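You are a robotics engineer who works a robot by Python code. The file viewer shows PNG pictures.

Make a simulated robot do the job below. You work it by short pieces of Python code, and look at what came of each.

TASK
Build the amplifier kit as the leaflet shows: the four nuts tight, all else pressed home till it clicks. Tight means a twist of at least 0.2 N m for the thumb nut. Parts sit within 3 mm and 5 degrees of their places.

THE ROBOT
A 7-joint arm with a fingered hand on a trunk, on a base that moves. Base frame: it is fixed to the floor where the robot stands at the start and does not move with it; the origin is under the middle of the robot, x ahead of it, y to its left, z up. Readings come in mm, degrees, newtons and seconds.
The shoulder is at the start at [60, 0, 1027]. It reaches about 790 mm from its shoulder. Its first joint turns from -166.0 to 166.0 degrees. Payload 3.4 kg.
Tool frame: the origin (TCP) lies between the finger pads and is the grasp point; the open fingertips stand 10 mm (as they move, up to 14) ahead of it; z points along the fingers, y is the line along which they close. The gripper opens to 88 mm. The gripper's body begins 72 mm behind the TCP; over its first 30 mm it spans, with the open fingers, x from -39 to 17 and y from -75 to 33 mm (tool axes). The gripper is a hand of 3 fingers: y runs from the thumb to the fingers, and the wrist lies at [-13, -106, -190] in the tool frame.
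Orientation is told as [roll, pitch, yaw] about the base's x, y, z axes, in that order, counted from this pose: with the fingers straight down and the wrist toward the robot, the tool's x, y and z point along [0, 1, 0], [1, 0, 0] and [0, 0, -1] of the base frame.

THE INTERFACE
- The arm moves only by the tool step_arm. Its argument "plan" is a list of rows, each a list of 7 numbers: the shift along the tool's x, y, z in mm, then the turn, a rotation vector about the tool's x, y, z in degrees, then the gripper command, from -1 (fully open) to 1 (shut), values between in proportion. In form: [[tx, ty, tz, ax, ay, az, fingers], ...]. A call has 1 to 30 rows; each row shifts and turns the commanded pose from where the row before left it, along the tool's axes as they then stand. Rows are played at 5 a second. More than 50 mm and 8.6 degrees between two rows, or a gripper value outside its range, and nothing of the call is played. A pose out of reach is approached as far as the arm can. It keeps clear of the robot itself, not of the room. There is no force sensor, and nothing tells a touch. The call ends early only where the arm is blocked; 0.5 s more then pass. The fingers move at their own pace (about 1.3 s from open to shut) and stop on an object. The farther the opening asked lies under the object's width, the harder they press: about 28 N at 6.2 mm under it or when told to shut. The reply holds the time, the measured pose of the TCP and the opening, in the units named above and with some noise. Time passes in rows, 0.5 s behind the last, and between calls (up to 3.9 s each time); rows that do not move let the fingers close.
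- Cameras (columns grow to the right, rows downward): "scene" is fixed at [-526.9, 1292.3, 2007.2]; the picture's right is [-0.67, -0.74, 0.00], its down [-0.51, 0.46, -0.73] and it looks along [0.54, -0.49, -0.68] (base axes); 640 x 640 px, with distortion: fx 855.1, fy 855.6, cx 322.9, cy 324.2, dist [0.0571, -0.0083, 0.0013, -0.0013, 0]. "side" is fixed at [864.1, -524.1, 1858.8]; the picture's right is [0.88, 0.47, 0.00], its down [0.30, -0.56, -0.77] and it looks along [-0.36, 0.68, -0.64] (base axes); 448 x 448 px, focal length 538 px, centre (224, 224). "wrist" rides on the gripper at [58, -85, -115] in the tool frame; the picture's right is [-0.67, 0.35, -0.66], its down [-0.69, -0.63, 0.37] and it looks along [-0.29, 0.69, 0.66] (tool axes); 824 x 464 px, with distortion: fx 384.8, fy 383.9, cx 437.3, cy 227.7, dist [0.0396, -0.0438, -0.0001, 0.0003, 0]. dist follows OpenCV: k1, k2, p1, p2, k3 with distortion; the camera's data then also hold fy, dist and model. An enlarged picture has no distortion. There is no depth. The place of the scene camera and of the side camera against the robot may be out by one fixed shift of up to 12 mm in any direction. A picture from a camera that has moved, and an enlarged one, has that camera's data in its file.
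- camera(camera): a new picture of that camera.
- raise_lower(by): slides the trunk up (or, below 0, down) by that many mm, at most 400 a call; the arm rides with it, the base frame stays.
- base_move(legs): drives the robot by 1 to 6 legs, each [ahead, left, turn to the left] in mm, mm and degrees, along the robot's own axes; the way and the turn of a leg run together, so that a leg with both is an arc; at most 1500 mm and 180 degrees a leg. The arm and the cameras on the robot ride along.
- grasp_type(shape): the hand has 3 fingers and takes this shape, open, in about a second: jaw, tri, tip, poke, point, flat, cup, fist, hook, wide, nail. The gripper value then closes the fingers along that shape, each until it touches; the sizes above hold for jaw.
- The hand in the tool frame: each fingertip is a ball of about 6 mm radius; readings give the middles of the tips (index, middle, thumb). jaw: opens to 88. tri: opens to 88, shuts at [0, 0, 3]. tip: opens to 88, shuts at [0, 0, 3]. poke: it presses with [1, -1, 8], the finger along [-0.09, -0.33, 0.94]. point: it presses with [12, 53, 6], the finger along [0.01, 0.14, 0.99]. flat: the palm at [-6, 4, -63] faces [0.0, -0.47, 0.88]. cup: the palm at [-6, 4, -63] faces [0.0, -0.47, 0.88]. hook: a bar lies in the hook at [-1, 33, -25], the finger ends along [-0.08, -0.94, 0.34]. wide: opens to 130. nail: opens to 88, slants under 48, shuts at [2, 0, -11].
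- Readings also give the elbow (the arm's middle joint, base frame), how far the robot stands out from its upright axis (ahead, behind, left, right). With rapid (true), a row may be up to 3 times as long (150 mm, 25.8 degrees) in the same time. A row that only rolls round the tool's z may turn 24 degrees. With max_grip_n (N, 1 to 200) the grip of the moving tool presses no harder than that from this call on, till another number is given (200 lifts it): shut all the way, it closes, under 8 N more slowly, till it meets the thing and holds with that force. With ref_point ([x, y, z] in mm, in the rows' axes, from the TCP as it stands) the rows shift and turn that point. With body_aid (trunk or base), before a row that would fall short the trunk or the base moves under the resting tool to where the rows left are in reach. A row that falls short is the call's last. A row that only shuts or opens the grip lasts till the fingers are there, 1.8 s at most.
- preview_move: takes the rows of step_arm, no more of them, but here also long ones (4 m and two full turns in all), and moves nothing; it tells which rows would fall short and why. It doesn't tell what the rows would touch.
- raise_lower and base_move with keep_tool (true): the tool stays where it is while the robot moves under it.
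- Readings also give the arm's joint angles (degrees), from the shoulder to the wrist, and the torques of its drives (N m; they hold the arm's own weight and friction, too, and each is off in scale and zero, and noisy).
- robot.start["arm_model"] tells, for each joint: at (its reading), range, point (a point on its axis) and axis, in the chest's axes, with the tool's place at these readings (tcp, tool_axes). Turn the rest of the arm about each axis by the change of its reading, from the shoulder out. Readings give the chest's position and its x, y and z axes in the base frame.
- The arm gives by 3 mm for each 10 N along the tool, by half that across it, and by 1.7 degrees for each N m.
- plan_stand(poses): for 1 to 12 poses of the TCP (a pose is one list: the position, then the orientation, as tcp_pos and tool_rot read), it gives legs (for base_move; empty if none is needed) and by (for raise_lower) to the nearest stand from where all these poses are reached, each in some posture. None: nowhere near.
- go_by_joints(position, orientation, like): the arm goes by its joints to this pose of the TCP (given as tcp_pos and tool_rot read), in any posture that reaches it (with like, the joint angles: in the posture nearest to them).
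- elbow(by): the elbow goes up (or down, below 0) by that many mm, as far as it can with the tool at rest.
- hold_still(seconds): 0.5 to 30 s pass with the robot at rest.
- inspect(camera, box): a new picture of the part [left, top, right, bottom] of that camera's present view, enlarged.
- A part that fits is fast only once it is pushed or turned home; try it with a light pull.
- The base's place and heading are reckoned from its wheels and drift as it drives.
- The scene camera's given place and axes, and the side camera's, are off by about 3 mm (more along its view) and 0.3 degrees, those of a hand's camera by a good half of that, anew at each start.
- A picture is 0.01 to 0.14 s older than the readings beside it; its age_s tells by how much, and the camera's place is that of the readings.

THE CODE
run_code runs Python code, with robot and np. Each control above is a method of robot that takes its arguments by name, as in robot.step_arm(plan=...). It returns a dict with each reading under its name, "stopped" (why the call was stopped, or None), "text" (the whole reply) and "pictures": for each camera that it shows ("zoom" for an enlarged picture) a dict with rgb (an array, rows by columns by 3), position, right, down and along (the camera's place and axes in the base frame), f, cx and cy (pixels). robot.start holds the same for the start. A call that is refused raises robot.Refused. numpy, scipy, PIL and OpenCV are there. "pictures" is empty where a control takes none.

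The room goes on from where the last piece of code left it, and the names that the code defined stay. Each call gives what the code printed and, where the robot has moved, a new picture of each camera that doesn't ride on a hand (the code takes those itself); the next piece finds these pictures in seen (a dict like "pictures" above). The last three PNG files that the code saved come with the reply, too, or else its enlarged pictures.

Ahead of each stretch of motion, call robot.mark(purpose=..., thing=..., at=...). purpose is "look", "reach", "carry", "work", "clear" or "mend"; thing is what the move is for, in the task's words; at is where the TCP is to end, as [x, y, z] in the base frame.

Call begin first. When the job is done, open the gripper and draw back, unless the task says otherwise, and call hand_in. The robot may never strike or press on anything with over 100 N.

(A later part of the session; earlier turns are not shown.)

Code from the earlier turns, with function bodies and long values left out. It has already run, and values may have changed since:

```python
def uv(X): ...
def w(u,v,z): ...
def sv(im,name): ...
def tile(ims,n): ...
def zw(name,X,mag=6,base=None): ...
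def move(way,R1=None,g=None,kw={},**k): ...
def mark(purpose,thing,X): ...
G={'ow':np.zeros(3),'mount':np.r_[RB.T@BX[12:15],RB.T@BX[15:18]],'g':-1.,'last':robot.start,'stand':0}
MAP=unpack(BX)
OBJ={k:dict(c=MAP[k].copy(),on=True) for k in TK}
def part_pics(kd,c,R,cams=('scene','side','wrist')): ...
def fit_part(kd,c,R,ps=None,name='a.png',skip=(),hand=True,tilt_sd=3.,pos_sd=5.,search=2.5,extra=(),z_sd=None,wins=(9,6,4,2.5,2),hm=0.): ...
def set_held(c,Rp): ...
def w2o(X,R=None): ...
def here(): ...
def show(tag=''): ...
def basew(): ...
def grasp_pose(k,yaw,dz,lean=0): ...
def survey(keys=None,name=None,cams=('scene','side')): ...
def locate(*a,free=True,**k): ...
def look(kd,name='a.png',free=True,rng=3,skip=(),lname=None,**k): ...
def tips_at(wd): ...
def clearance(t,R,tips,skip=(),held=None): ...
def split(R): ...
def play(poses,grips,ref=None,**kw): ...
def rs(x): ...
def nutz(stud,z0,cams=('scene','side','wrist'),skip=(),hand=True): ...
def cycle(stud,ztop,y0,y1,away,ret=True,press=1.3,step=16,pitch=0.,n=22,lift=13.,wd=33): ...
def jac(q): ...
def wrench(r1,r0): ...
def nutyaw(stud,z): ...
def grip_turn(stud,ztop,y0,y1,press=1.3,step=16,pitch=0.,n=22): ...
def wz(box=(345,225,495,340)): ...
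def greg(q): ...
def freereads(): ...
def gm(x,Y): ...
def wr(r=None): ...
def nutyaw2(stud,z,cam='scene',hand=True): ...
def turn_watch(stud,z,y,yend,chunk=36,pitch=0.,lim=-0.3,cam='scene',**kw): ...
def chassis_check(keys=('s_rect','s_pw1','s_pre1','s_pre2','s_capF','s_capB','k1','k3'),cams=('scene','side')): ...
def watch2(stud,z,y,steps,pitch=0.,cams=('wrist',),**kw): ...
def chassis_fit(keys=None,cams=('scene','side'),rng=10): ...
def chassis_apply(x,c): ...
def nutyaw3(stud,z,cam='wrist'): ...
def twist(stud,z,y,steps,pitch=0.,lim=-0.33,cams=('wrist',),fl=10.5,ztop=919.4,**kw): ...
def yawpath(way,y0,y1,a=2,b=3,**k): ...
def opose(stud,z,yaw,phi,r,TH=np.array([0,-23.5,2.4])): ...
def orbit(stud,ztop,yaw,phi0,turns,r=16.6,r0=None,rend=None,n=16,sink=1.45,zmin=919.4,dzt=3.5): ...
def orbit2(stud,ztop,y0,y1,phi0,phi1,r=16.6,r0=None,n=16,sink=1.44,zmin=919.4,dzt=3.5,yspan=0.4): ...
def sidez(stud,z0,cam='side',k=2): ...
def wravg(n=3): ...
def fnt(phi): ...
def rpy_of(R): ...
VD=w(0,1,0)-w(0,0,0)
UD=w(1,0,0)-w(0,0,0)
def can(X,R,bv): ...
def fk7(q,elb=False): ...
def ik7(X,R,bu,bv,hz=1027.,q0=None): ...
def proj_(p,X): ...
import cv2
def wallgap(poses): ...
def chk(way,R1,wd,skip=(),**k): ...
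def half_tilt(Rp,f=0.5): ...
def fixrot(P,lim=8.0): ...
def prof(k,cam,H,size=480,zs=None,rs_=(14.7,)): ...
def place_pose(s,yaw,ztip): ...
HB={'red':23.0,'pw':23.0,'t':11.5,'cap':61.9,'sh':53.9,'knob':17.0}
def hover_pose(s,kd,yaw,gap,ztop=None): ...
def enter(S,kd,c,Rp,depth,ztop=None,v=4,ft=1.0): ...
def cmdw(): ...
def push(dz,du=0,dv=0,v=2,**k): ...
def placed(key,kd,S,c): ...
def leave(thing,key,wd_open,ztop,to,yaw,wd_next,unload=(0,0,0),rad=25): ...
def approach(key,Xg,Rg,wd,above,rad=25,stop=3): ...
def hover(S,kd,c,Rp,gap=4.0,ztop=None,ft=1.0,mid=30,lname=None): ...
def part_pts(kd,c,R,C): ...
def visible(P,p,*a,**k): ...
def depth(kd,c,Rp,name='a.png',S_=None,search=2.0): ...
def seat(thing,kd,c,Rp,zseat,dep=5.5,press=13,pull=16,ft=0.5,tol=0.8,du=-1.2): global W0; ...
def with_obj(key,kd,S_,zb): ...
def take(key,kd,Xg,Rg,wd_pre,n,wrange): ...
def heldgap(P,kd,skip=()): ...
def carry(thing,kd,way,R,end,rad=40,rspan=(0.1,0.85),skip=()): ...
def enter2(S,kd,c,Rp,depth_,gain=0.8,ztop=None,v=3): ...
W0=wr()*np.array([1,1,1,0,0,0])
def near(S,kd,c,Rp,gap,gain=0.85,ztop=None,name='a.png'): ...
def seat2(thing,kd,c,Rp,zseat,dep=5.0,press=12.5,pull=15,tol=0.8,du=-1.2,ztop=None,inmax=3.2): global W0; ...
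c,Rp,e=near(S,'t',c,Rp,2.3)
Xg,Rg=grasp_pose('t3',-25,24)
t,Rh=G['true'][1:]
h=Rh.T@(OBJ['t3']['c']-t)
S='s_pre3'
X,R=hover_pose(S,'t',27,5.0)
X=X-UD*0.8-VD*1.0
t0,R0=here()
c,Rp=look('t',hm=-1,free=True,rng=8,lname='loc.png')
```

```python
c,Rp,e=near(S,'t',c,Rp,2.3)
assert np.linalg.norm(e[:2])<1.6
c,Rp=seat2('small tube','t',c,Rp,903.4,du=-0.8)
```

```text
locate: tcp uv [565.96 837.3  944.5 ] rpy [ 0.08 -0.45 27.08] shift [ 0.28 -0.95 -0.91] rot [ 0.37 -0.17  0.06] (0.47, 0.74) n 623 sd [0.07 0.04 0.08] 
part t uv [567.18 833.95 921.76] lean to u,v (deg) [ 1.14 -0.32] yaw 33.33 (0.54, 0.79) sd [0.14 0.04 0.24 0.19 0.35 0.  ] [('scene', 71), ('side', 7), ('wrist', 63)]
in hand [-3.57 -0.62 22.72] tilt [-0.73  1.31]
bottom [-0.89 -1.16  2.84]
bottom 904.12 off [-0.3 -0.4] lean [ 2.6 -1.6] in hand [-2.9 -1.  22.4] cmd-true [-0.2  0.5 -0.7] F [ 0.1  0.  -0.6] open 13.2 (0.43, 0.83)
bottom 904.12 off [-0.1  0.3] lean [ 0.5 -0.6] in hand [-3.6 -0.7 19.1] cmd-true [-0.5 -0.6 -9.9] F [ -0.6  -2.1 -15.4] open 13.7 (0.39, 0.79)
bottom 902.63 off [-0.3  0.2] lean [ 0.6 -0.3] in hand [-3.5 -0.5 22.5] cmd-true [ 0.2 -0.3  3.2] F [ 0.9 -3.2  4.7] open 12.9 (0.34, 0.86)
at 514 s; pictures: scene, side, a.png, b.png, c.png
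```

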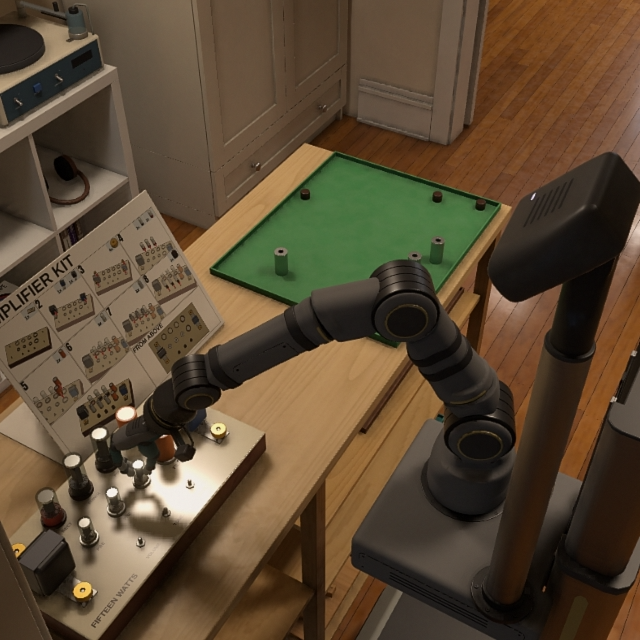

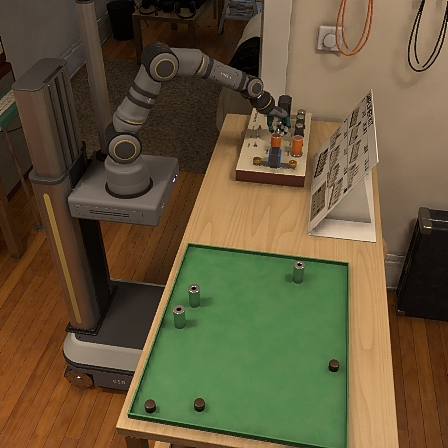

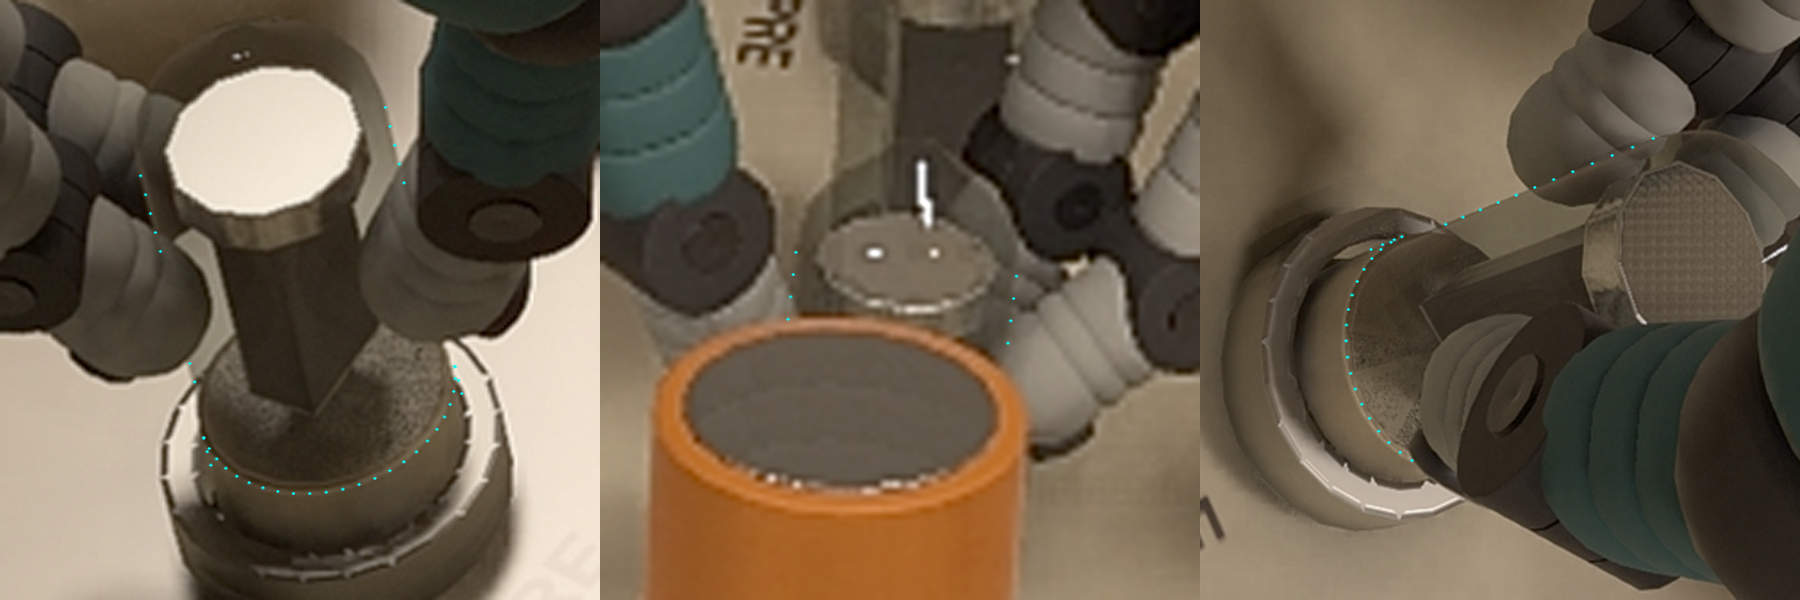

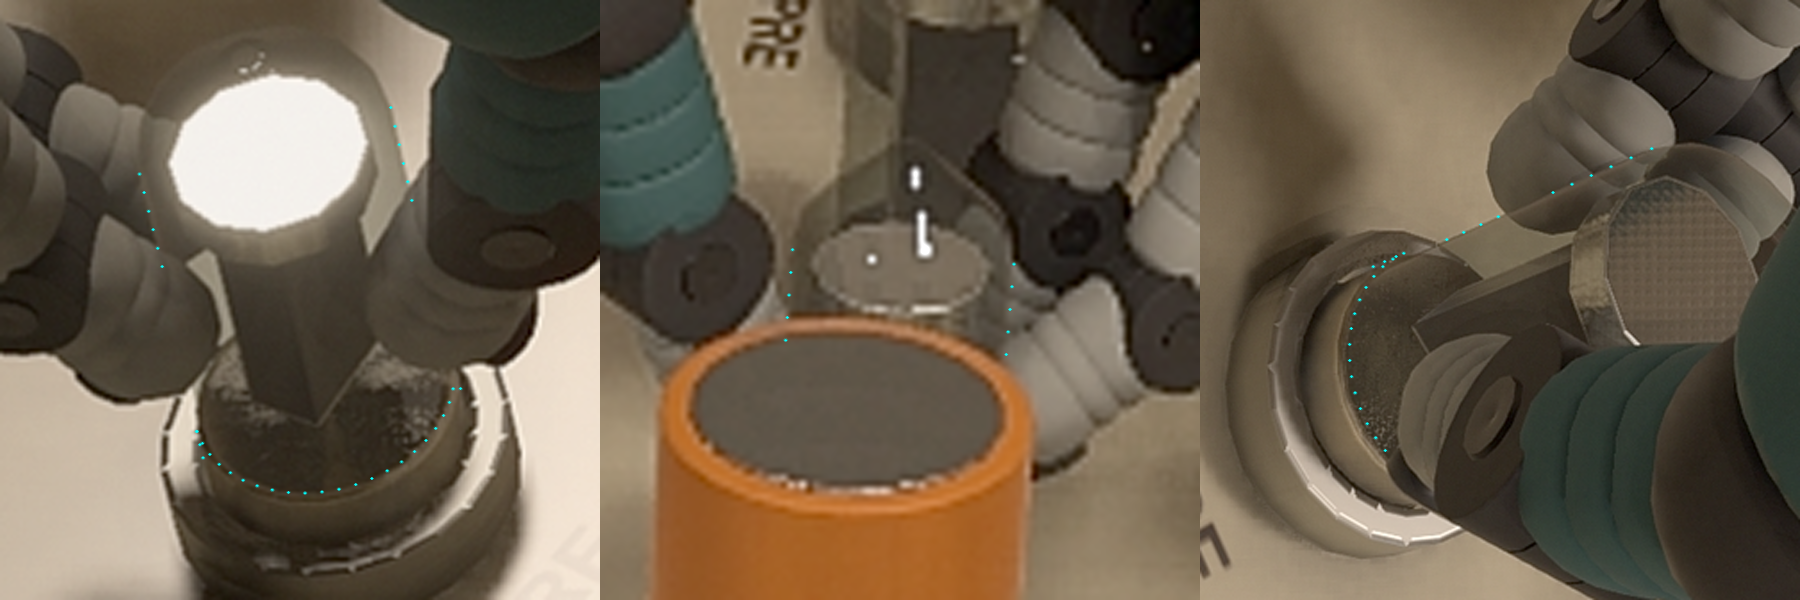

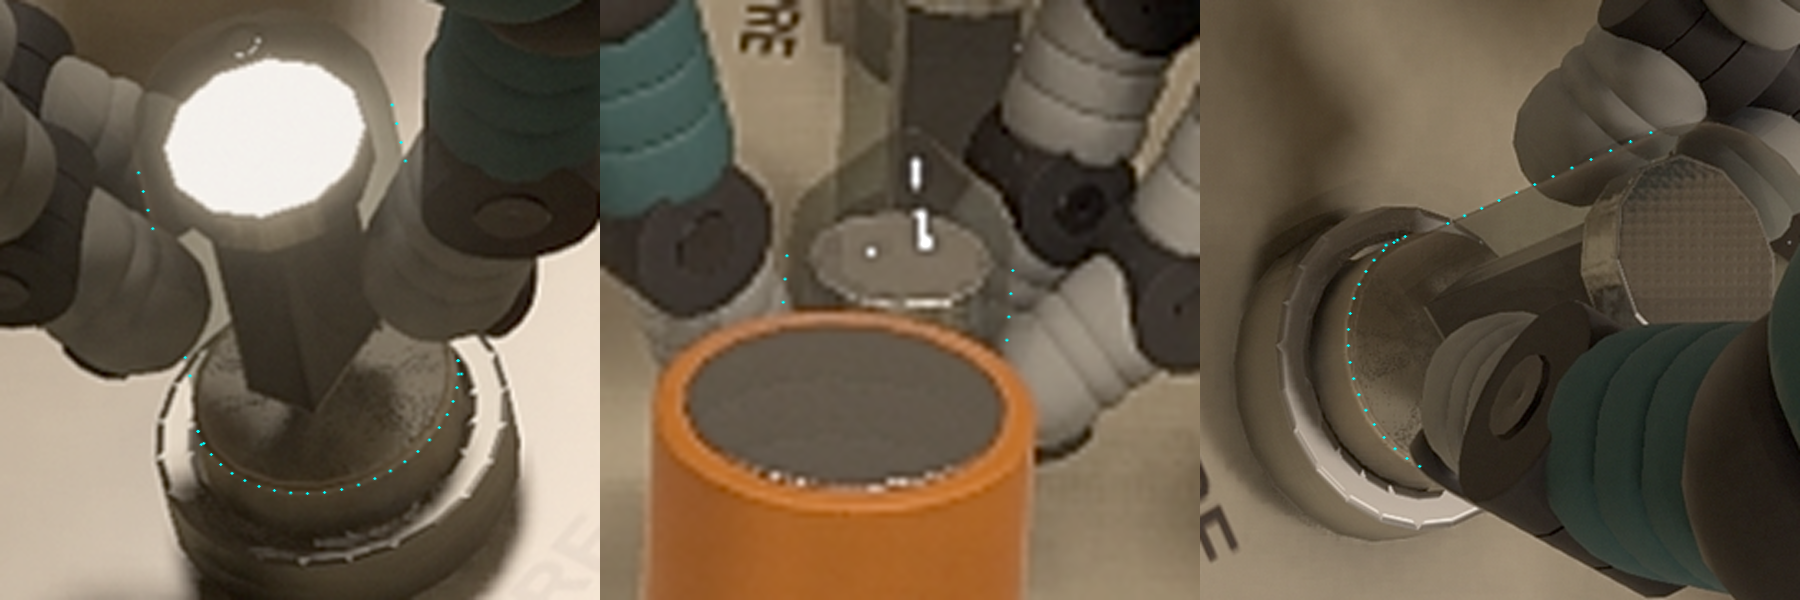

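```python
placed('t3','t',S,np.r_[MAP[S][:2],914.2])
for s_ in ('s_pre1','s_pre2','s_pre3'):
    print(s_,[(y,clearance(*place_pose(s_,y,946),tips_at(36),skip=('t1','t2','t3')[['s_pre1','s_pre2','s_pre3'].index(s_):][:1])[:2]) for y in (-30,0,20,30,40)])
b=basew()
for k in ('sh1','sh2','sh3'):
    print(k,[(y,clearance(*grasp_pose(k,y,-14),tips_at(46),skip=(k,))[:2],ik7(*grasp_pose(k,y,-14),b[0],b[1])[0][3],ik7(*grasp_pose(k,y,60),b[0],b[1])[0][3]) for y in (-55,-40,-25)])
p=robot.inspect(camera='scene',box=[20,290,200,440])['pictures']['zoom']
p2=robot.inspect(camera='side',box=[300,90,390,230])['pictures']['zoom']
im1=cv2.resize((255*(p['rgb']/255.)**0.7).astype(np.uint8),None,fx=2,fy=2,interpolation=cv2.INTER_CUBIC)
sv(im1,'a.png')
ims=[prof('sh2','scene',56,600,rs_=(13.7,)),prof('sh1','scene',56,600,rs_=(13.7,)),prof('sh1','side',56,600,rs_=(13.7,))]
sv(tile(ims,3),'b.png')
```

```text
s_pre1 [(-30, (11.6, 'red')), (0, (9.4, 'red')), (20, (7.4, 'red')), (30, (10.2, 'red')), (40, (6.0, 'black'))]
s_pre2 [(-30, (10.7, 'pwB')), (0, (8.5, 'pwB')), (20, (6.4, 'pwB')), (30, (9.4, 'pwB')), (40, (14.3, 'pwB'))]
s_pre3 [(-30, (10.6, 'pwA')), (0, (8.6, 'pwA')), (20, (6.5, 'pwA')), (30, (9.5, 'pwA')), (40, (14.4, 'pwA'))]
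sh1 [(-55, (218.6, 'knob1'), np.float64(53.0), np.float64(45.0)), (-40, (217.5, 'sh2'), np.float64(57.0), np.float64(49.0)), (-25, (205.2, 'sh2'), np.float64(56.0), np.float64(48.0))]
sh2 [(-55, (28.3, 'sh3'), np.float64(95.0), np.float64(90.0)), (-40, (38.6, 'sh3'), np.float64(93.0), np.float64(88.0)), (-25, (48.1, 'sh3'), np.float64(88.0), np.float64(82.0))]
sh3 [(-55, (33.3, 'sh2'), np.float64(78.0), np.float64(72.0)), (-40, (41.3, 'sh2'), np.float64(74.0), np.float64(68.0)), (-25, (49.6, 'sh2'), np.float64(66.0), np.float64(59.0))]
at 514 s; pictures: a.png, b.png
```

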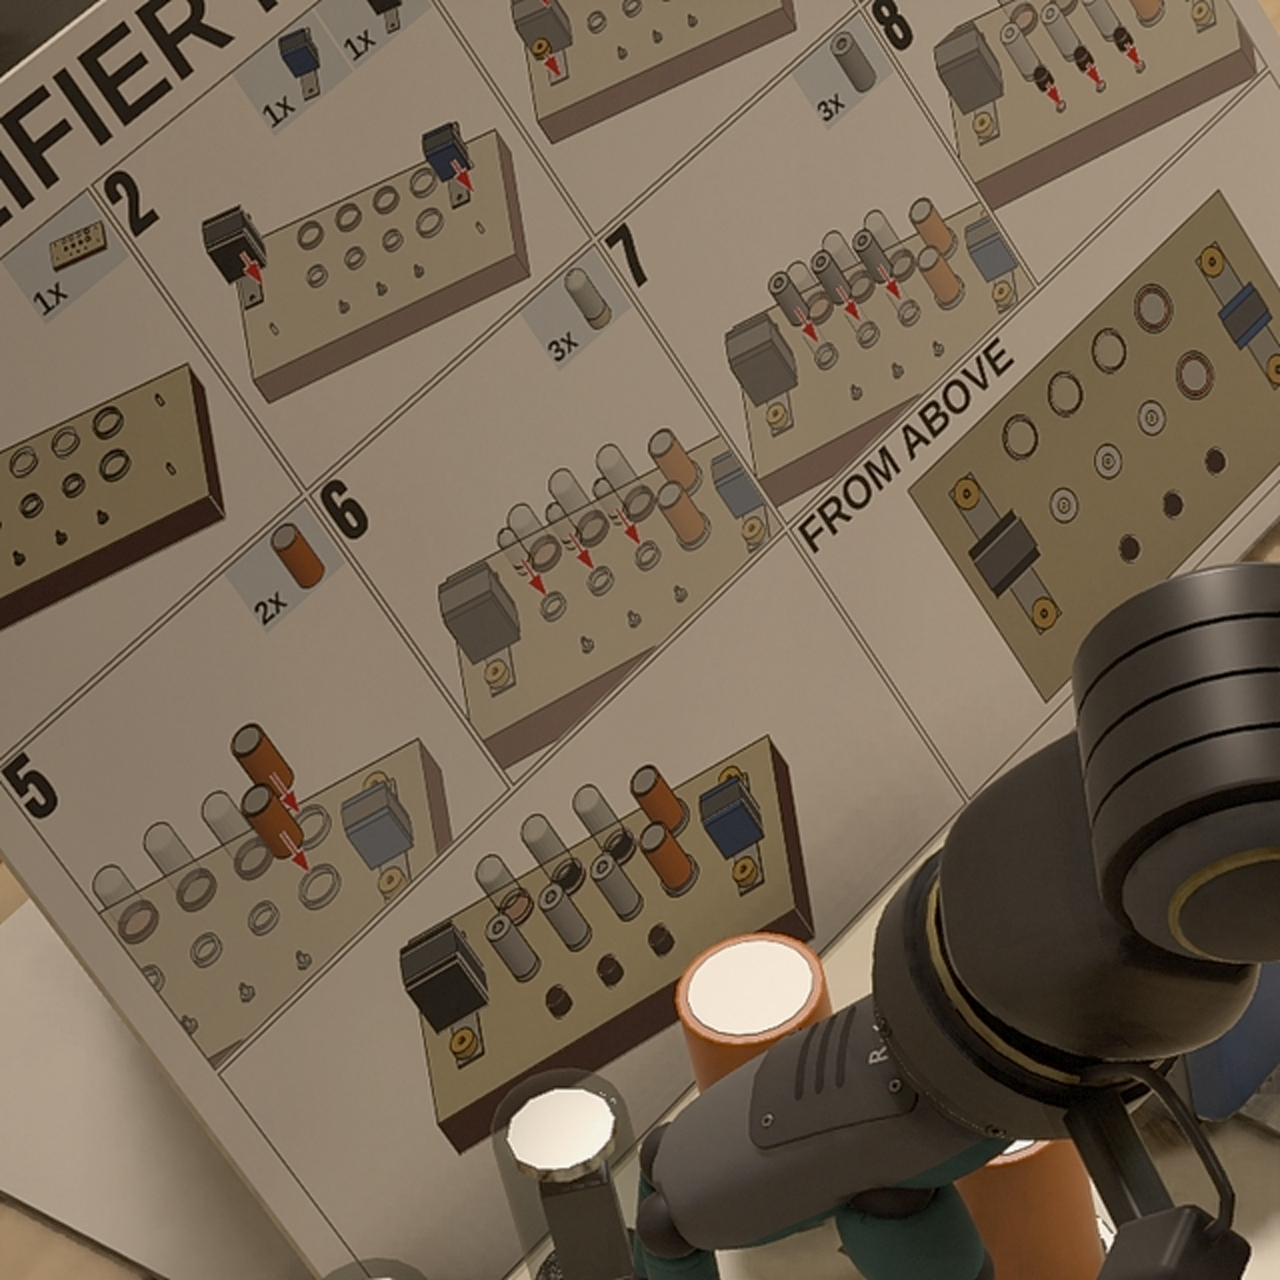

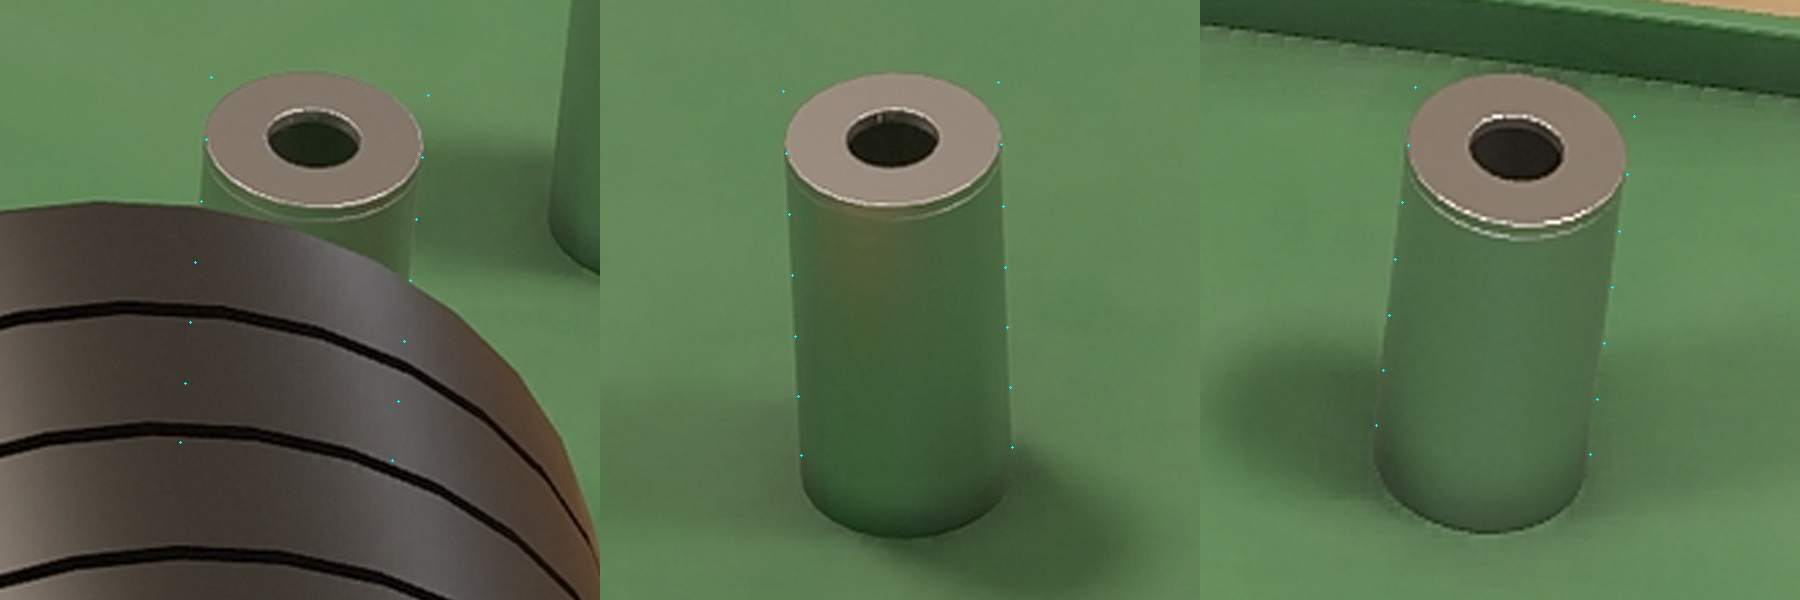

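```python
GOFF=np.array([1.8,1.2]); HB['sh']=54.5
Xg,Rg=grasp_pose('sh1',-35,-14)
leave('small tube','t3',28,975,Xg+[0,0,60],-35,48,rad=30); show()
mark('reach','shield',Xg)
locate(8,name='loc.png')
survey(['sh1','t3'],name='a.png')
t,Rh=G['true'][1:]; h=Rh.T@(OBJ['sh1']['c']-t); print('in hand',h)
```

```text
way (20, (11.8, 'pwA', 8, 27))
every row is in reach
fingertips at the last pose, as now bent (base frame): [[587.0, 448.0, 955.0], [585.0, 435.0, 955.0], [563.0, 451.0, 956.0]]
 t 519.9 tcp uv [678.34 239.8  959.17] rpy [  0.28   0.01 -35.24] meas-cmd [-1.61 -1.13  2.04] [ 0.27 -0.07 -0.24] open 46.8 tips [[5.3, 30.0, 2.6], [-8.7, 30.3, 3.8], [-1.0, -31.1, 1.8]] 
locate: tcp uv [677.71 240.04 960.98] rpy [  0.19  -0.11 -35.24] shift [-0.64  0.25  1.81] rot [-0.12 -0.08 -0.  ] (0.26, 0.89) n 232 sd [0.21 0.24 0.34] 
[('sh1', [1.0, 0.98]), ('t3', [0.57, 1.0])]
in hand [ 0.04  0.05 49.85]
at 520 s; pictures: scene, side, loc.png, a.png
```

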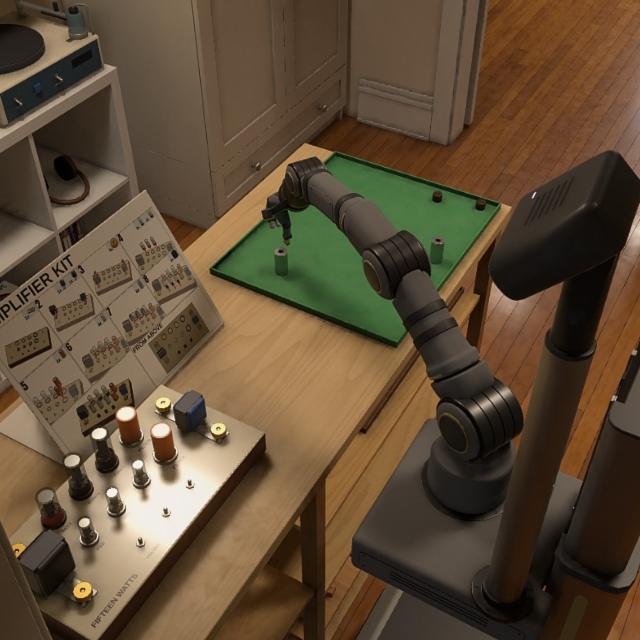

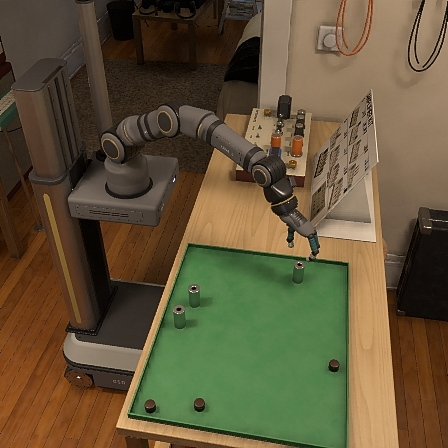

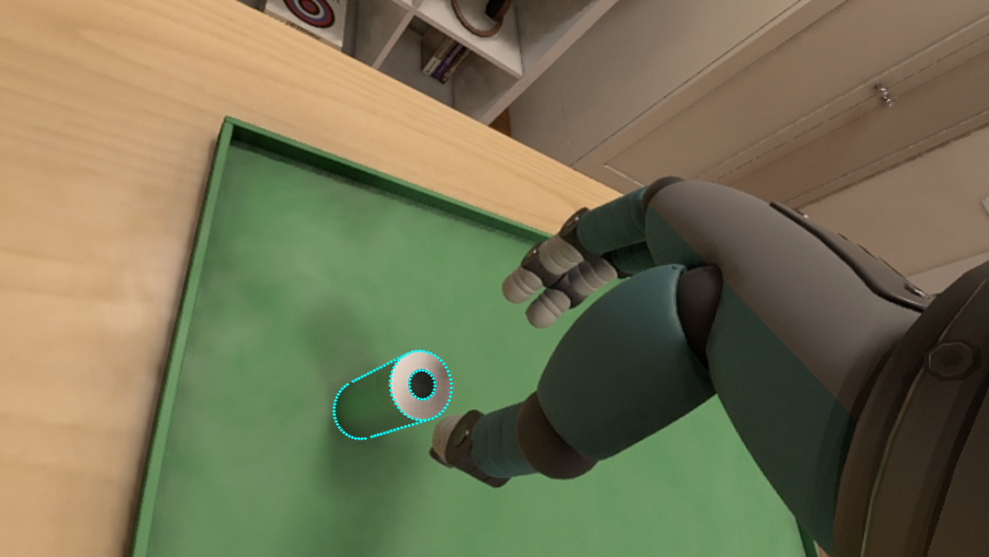

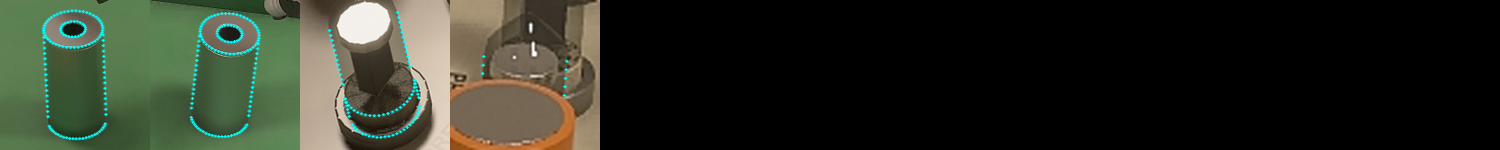

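```python
def crop_at(cam,X,half_mm,P=(),size=600,g=1.4,mag=6):
    p=zw(cam,X,mag=mag); C=np.array(p['position'])
    im=(255*(p['rgb']/255.)**(1/g)).astype(np.uint8)
    cen=proj_(p,X); sc=p['f']/((X-C)@np.array(p['along'])); kf=size/(2*sc*half_mm)
    M=np.array([[kf,0,size/2-kf*cen[0]],[0,kf,size/2-kf*cen[1]]])
    im=cv2.warpAffine(im,M,(size,size),flags=cv2.INTER_CUBIC)
    for q in P:
        a=M@np.r_[proj_(p,q),1]; cv2.circle(im,(int(round(a[0])),int(round(a[1]))),1,(0,255,255),-1)
    return im
def ringpts(c,r,n=36): return [np.array(c)+[r*np.cos(a),r*np.sin(a),0] for a in np.linspace(0,2*np.pi,n,endpoint=False)]
ims=[]
for cam in ('scene','side'):
    for s_ in ('s_pre1','s_pre2','s_pre3'):
        m=MAP[s_]
        P=ringpts(np.r_[m[:2],914.2],10.5)+ringpts(np.r_[m[:2],946],8.2,24)+[np.r_[m[:2],z] for z in (955,960,965)]
        ims.append(crop_at(cam,np.r_[m[:2],933],36,P))
sv(tile(ims,3),'a.png')
```

```text
at 520 s; pictures: a.png
```

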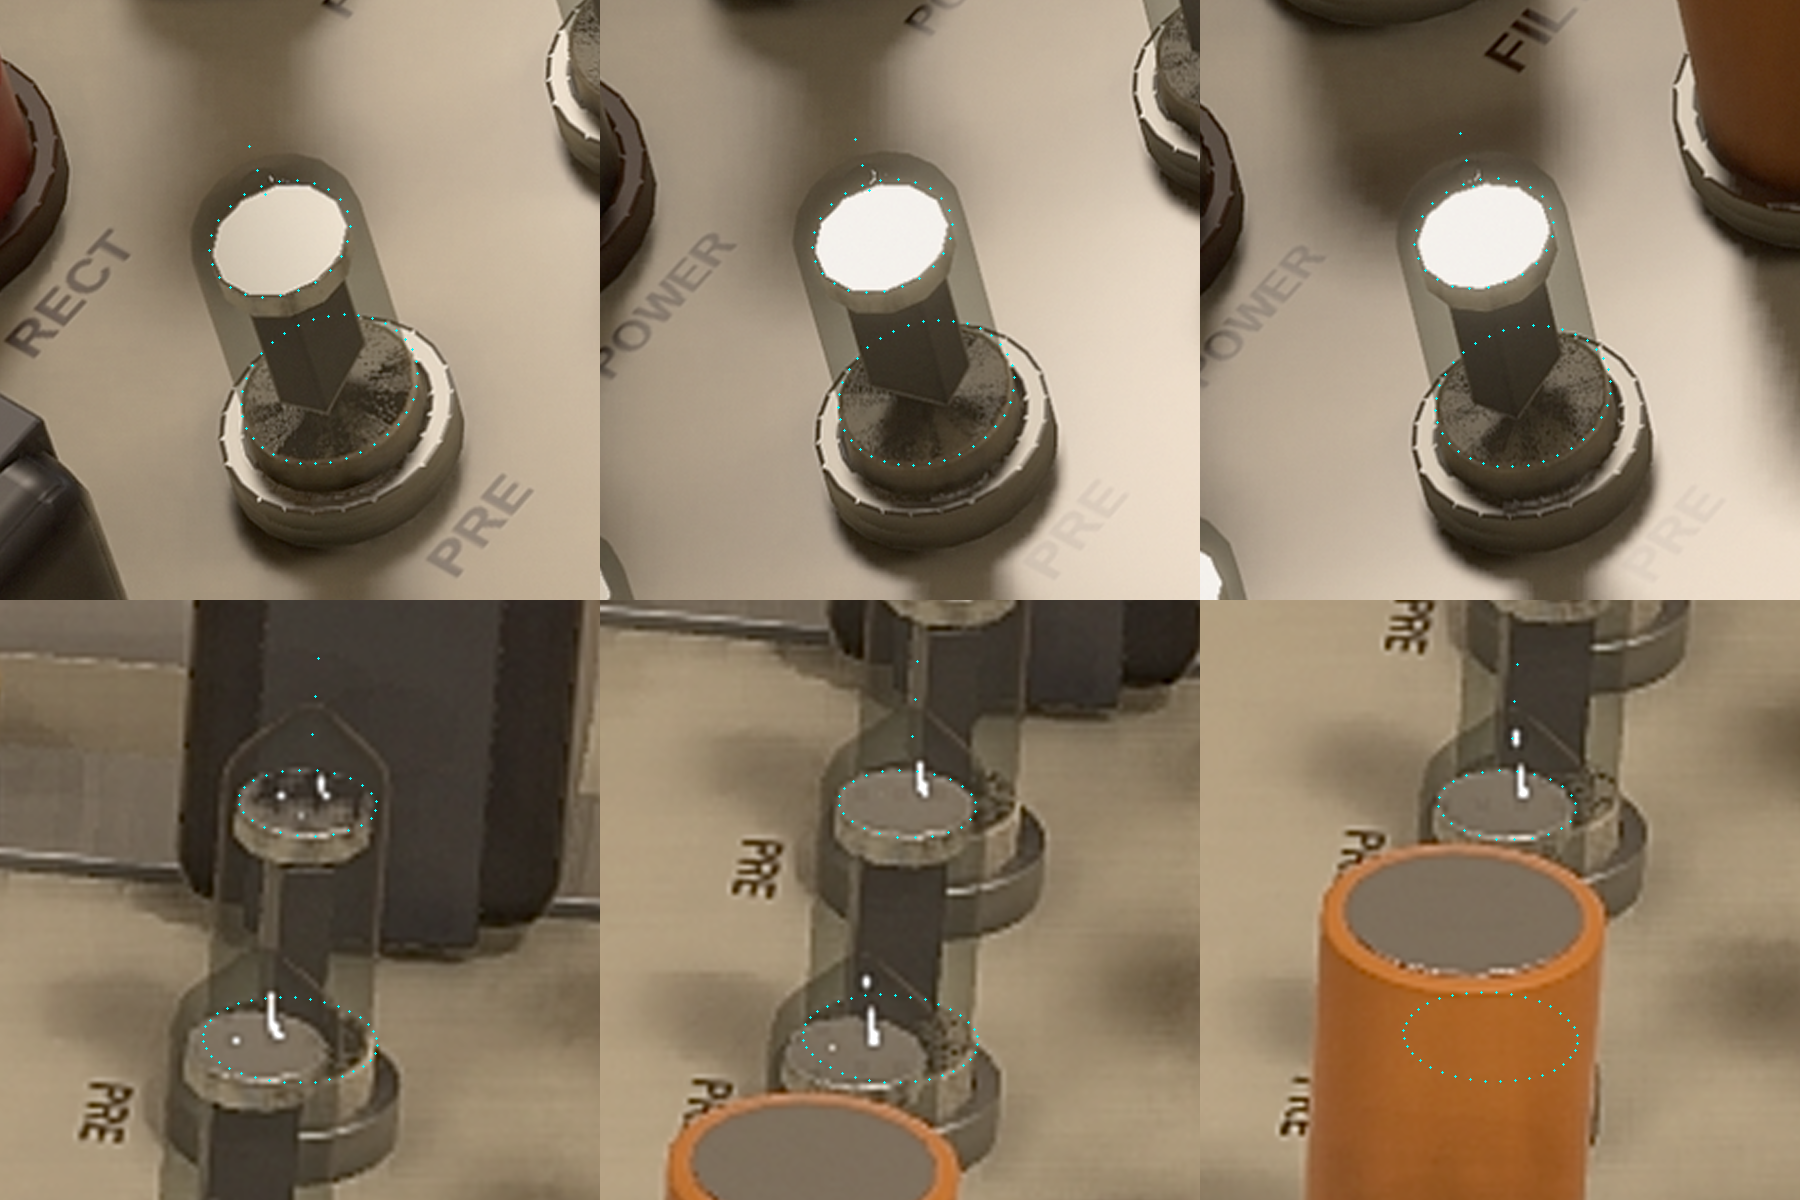

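```python
move([Xg+[0,0,40],Xg+[0,0,3]],Rg,rad=10)
locate(3,name='loc.png',z_sd=0.5)
t,Rh=G['true'][1:]; h=Rh.T@(OBJ['sh1']['c']-t); print('in hand',h)
assert np.linalg.norm(h[:2]+GOFF)<4
c,Rp=take('sh1','sh',Xg,Rg,35,15,(16,26))
c,Rp=look('sh',name='b.png',hm=-1,free=False)
```

```text
locate: tcp uv [679.9  240.71 898.61] rpy [  0.28  -0.02 -35.19] shift [ 0.24  0.08 -0.31] rot [-0. -0. -0.] (0.17, 0.95) n 118 sd [0.14 0.14 0.27] 
in hand [ -1.53  -1.25 -12.54]
 t 522.7 tcp uv [680.85 241.98 897.62] rpy [  0.26   0.01 -35.25] meas-cmd [0.88 1.07 0.49] [ 0.25 -0.06 -0.25] open 20.3 tips [[5.3, 15.7, 2.7], [-10.0, 12.7, 3.9], [1.5, -17.3, 2.7]] 
held [ -3.13  -1.31 -13.52] [ 0.22 -0.11 -0.12  0.   -0.01  0.  ]
<string>:85: RuntimeWarning: Mean of empty slice.
numpy/_core/_methods.py:144: RuntimeWarning: invalid value encountered in scalar divide
  ret = ret.dtype.type(ret / rcount)
Traceback (most recent call last):
  File "code188", line 6, in <module>
    c,Rp=look('sh',name='b.png',hm=-1,free=False)
         ~~~~^^^^^^^^^^^^^^^^^^^^^^^^^^^^^^^^^^^^
  File "code50", line 4, in look
    c,Rp=predicted();locate(rng=rng,extra=[solid(kd,c)],name=lname,free=free,skip=skip)
                     ~~~~~~^^^^^^^^^^^^^^^^^^^^^^^^^^^^^^^^^^^^^^^^^^^^^^^^^^^^^^^^^^^^
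  File "code46", line 7, in locate
    return _loc(*a,free=free,**k)
ValueError: not enough values to unpack (expected 4, got 1)
at 523 s; pictures: scene, side, loc.png
```

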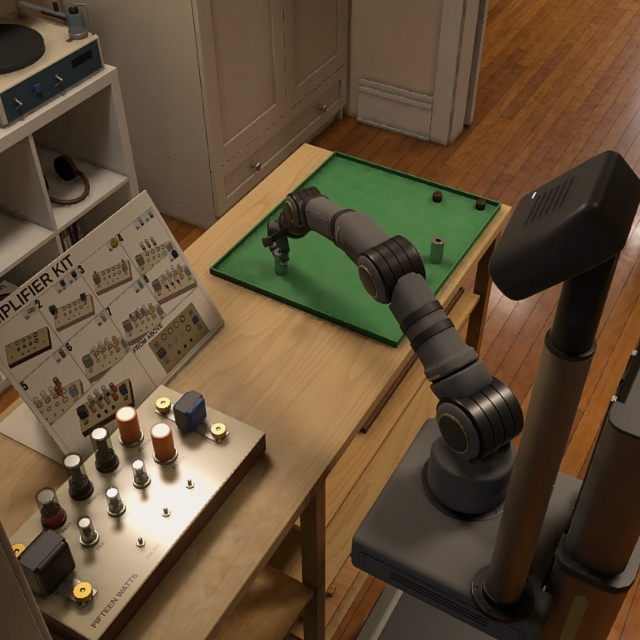

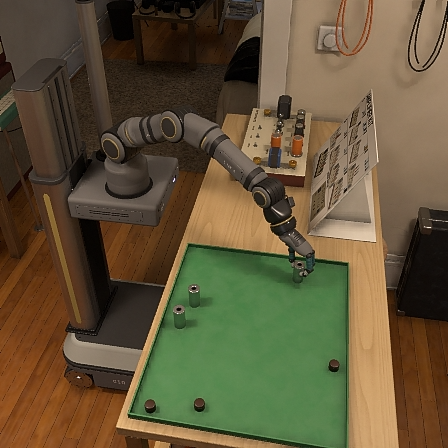

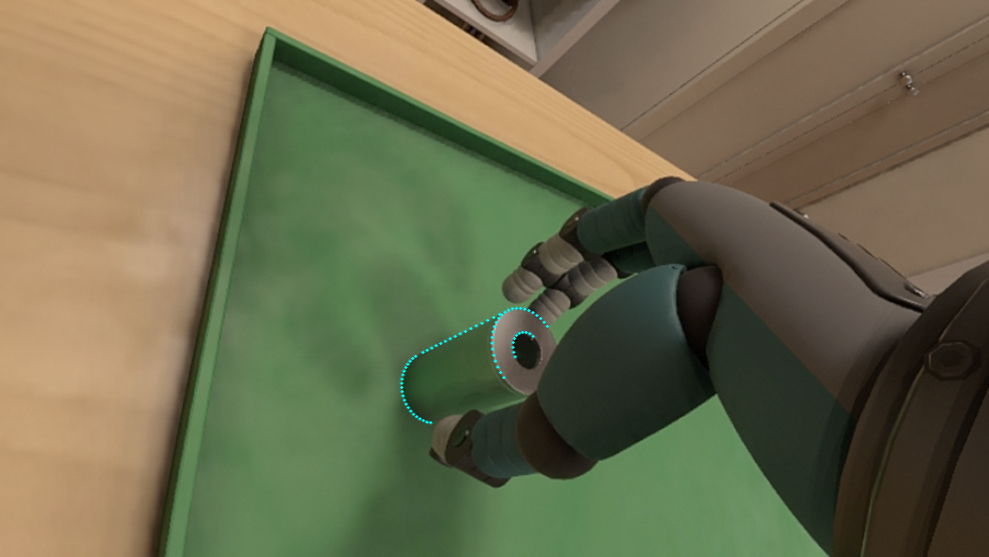

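```python
c,Rp=fit_part('sh',OBJ['sh1']['c'],np.eye(3),ps=part_pics('sh',OBJ['sh1']['c'],np.eye(3),('scene','side')),name='b.png',hm=-1)[:2]
assert np.linalg.norm(c-OBJ['sh1']['c'])<3.5 and Rp[2,2]>np.cos(np.radians(5))
set_held(c,Rp)
S='s_pre1'; ZTIP=959.0
X,R=hover_pose(S,'sh',28,7.0,ztop=ZTIP); X=X-UD*1.0-VD*1.0
t0,R0=here()
carry('shield','sh',[np.r_[t0[:2],990],w(560,700,1026),np.r_[X[:2],1026],X],R,X-[0,0,58],rad=30)
c,Rp=look('sh',hm=-1,free=True,rng=8,lname='loc.png')
print('bottom',np.round(uv(c-Rp[:,2]*HB['sh'])-uv(np.r_[MAP[S][:2],ZTIP]),2))
```

```text
part sh uv [677.99 240.43 911.5 ] lean to u,v (deg) [ 0.33 -0.85] yaw -18.56 (0.14, 0.92) sd [0.06 0.07 0.07 0.15 0.16 0.  ] [('scene', 83), ('side', 121)]
hand (36.3, 'black', 3, 28) part (7.0, 't1')
 t 528.7 tcp uv [ 568.04  958.26 1005.2 ] rpy [ 0.11 -0.02 28.13] meas-cmd [ 0.08  0.9  -1.42] [0.09 0.07 0.13] open 18.9 tips [[5.7, 13.8, 2.5], [-10.1, 14.1, 3.0], [0.3, -18.0, 3.1]] 
locate: tcp uv [ 569.    958.22 1004.94] rpy [-0.1   0.02 28.03] shift [ 0.96 -0.05 -0.26] rot [-0.18 -0.12 -0.11] (0.36, 0.76) n 499 sd [0.1  0.11 0.09] 
part sh uv [ 568.69  956.   1019.72] lean to u,v (deg) [ 0.48 -0.21] yaw 44.71 (0.43, 0.86) sd [0.07 0.04 0.08 0.12 0.12 0.  ] [('scene', 105), ('side', 119), ('wrist', 78)]
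in hand [ -1.83  -1.32 -14.78] tilt [-0.51  0.31]
bottom [-0.79  1.04  6.23]
at 529 s; pictures: scene, side, b.png, loc.png, a.png
```

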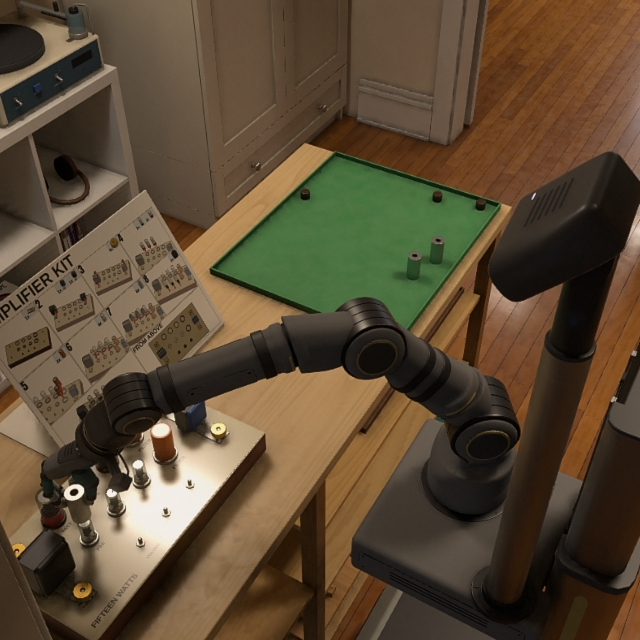

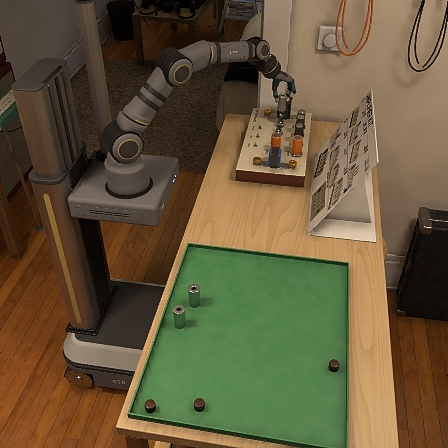

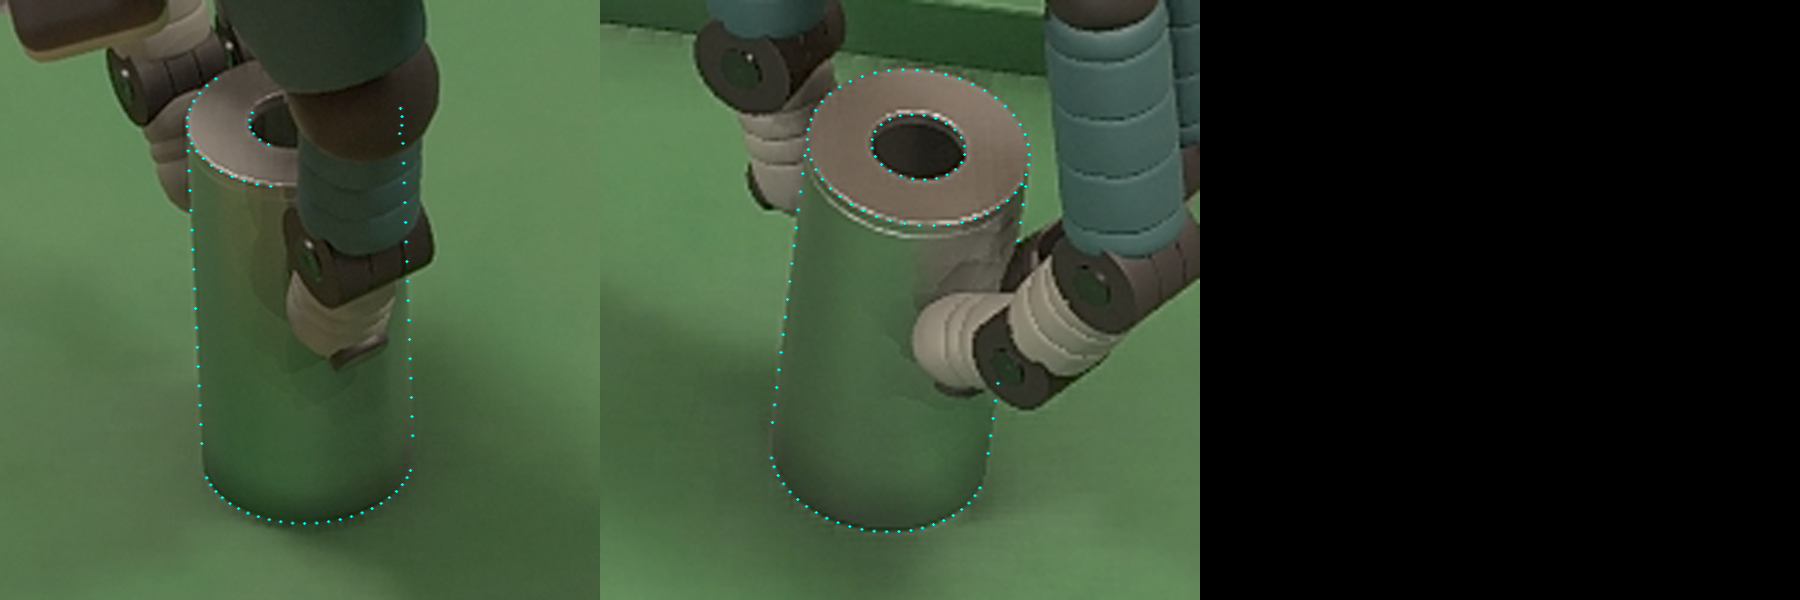

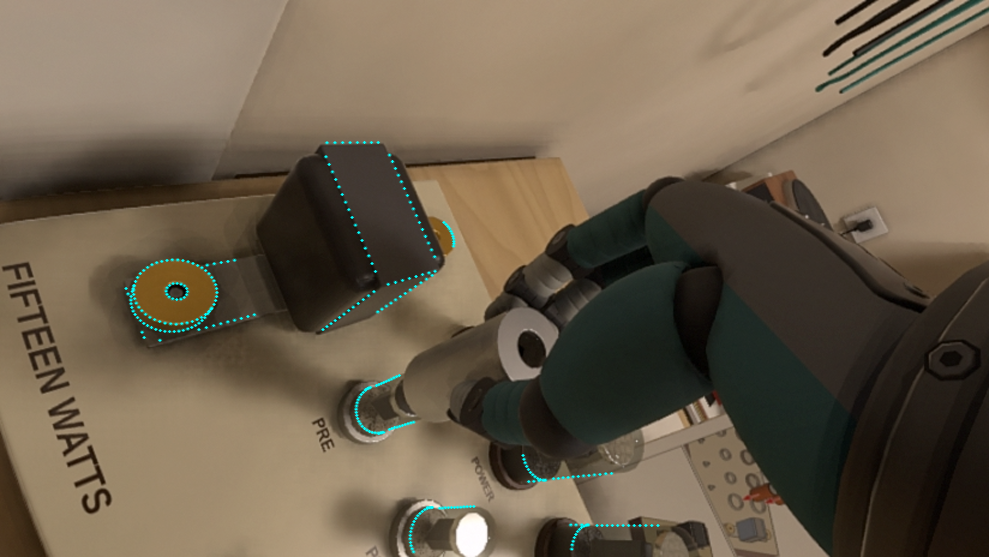

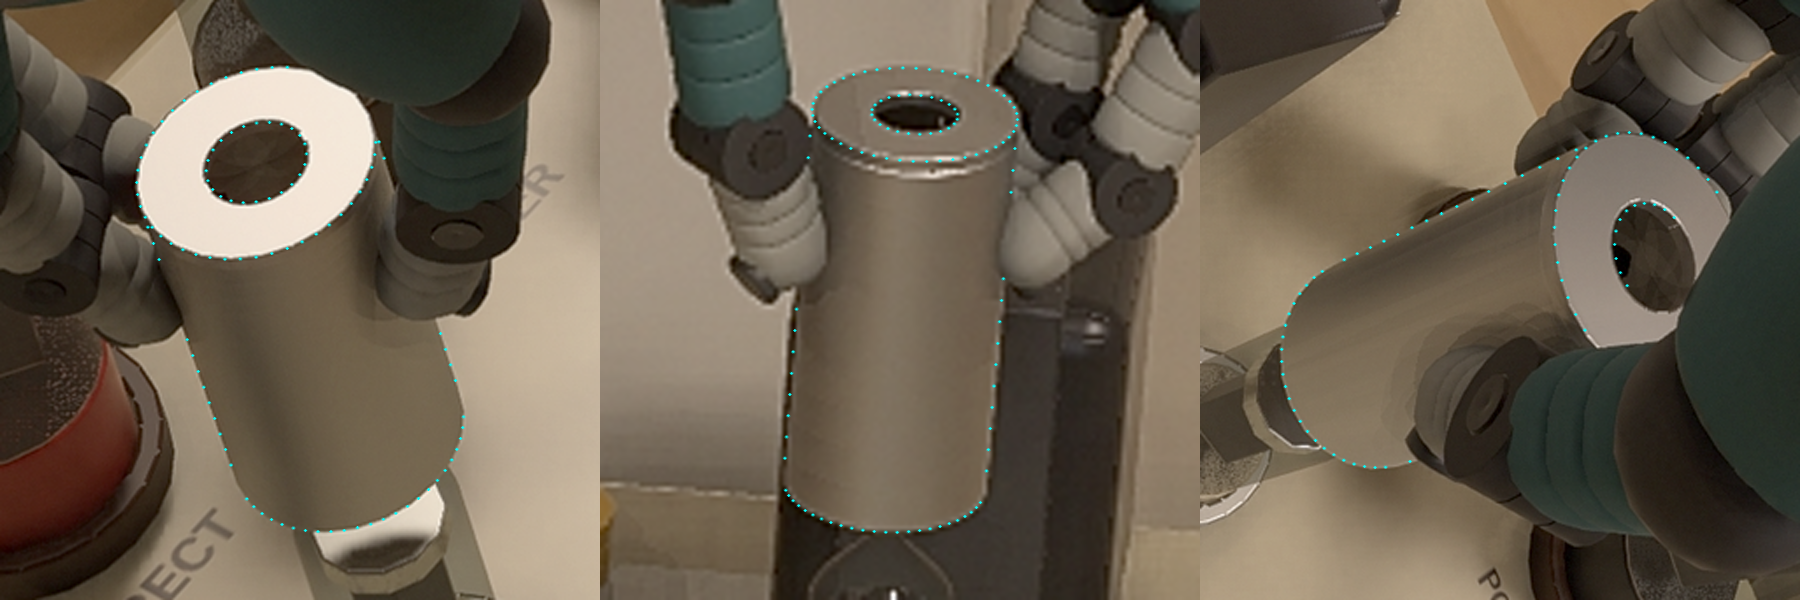

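```python
import inspect as _ins
show()
print(c,Rp,S,ZTIP,W0)
```

```text
 t 528.7 tcp uv [ 569.    958.22 1004.94] rpy [-0.1   0.02 28.03] meas-cmd [0. 0. 0.] [0.06 0.05 0.09] open 18.9 tips [[5.7, 13.8, 2.5], [-10.1, 14.1, 3.0], [0.3, -18.0, 3.1]] 
[ 234.67 1087.33 1019.72] [[ 0.45 -0.89  0.01]
 [ 0.89  0.45 -0.  ]
 [-0.    0.01  1.  ]] s_pre1 959.0 [ 0.22 -0.11  0.03  0.    0.    0.  ]
at 529 s; pictures: none, as the robot has not moved
```

```python
W0=wr()*np.array([1,1,1,0,0,0])
mark('carry','shield',np.r_[MAP[S][:2],948.0])
enter2(S,'sh',c,Rp,14,gain=0.85,ztop=ZTIP,v=4)
show(); print('F',wr()-W0)
c,Rp=look('sh',hm=-1,free=True,rng=2)
print('bottom',np.round(uv(c-Rp[:,2]*HB['sh'])-uv(MAP[S]),2), 'top off',np.round(uv(c)-uv(MAP[S]),2))
```

```text
t 530.2 tcp uv [569.86 957.9  984.47] rpy [ 0.06  0.04 28.11] meas-cmd [ 0.19  0.57 -0.24] [-0.01  0.05  0.07] open 18.9 tips [[5.7, 13.8, 2.5], [-10.1, 14.1, 3.0], [0.3, -18.0, 3.1]] 
F [ 0.06  0.48 -0.05 -0.   -0.02 -0.05]
locate: tcp uv [570.18 957.8  984.9 ] rpy [-0.16  0.37 27.93] shift [ 0.32 -0.1   0.42] rot [-0.39  0.06 -0.18] (0.54, 0.67) n 448 sd [0.11 0.12 0.1 ] 
part sh uv [569.73 955.48 999.82] lean to u,v (deg) [ 0.59 -0.06] yaw 44.61 (0.36, 0.82) sd [0.07 0.04 0.08 0.11 0.12 0.  ] [('scene', 104), ('side', 120), ('wrist', 78)]
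in hand [ -1.88  -1.58 -14.91] tilt [-0.49  0.12]
bottom [ 0.16  0.38 37.2 ] top off [ 0.72  0.32 91.7 ]
at 530 s; pictures: scene, side, a.png
```

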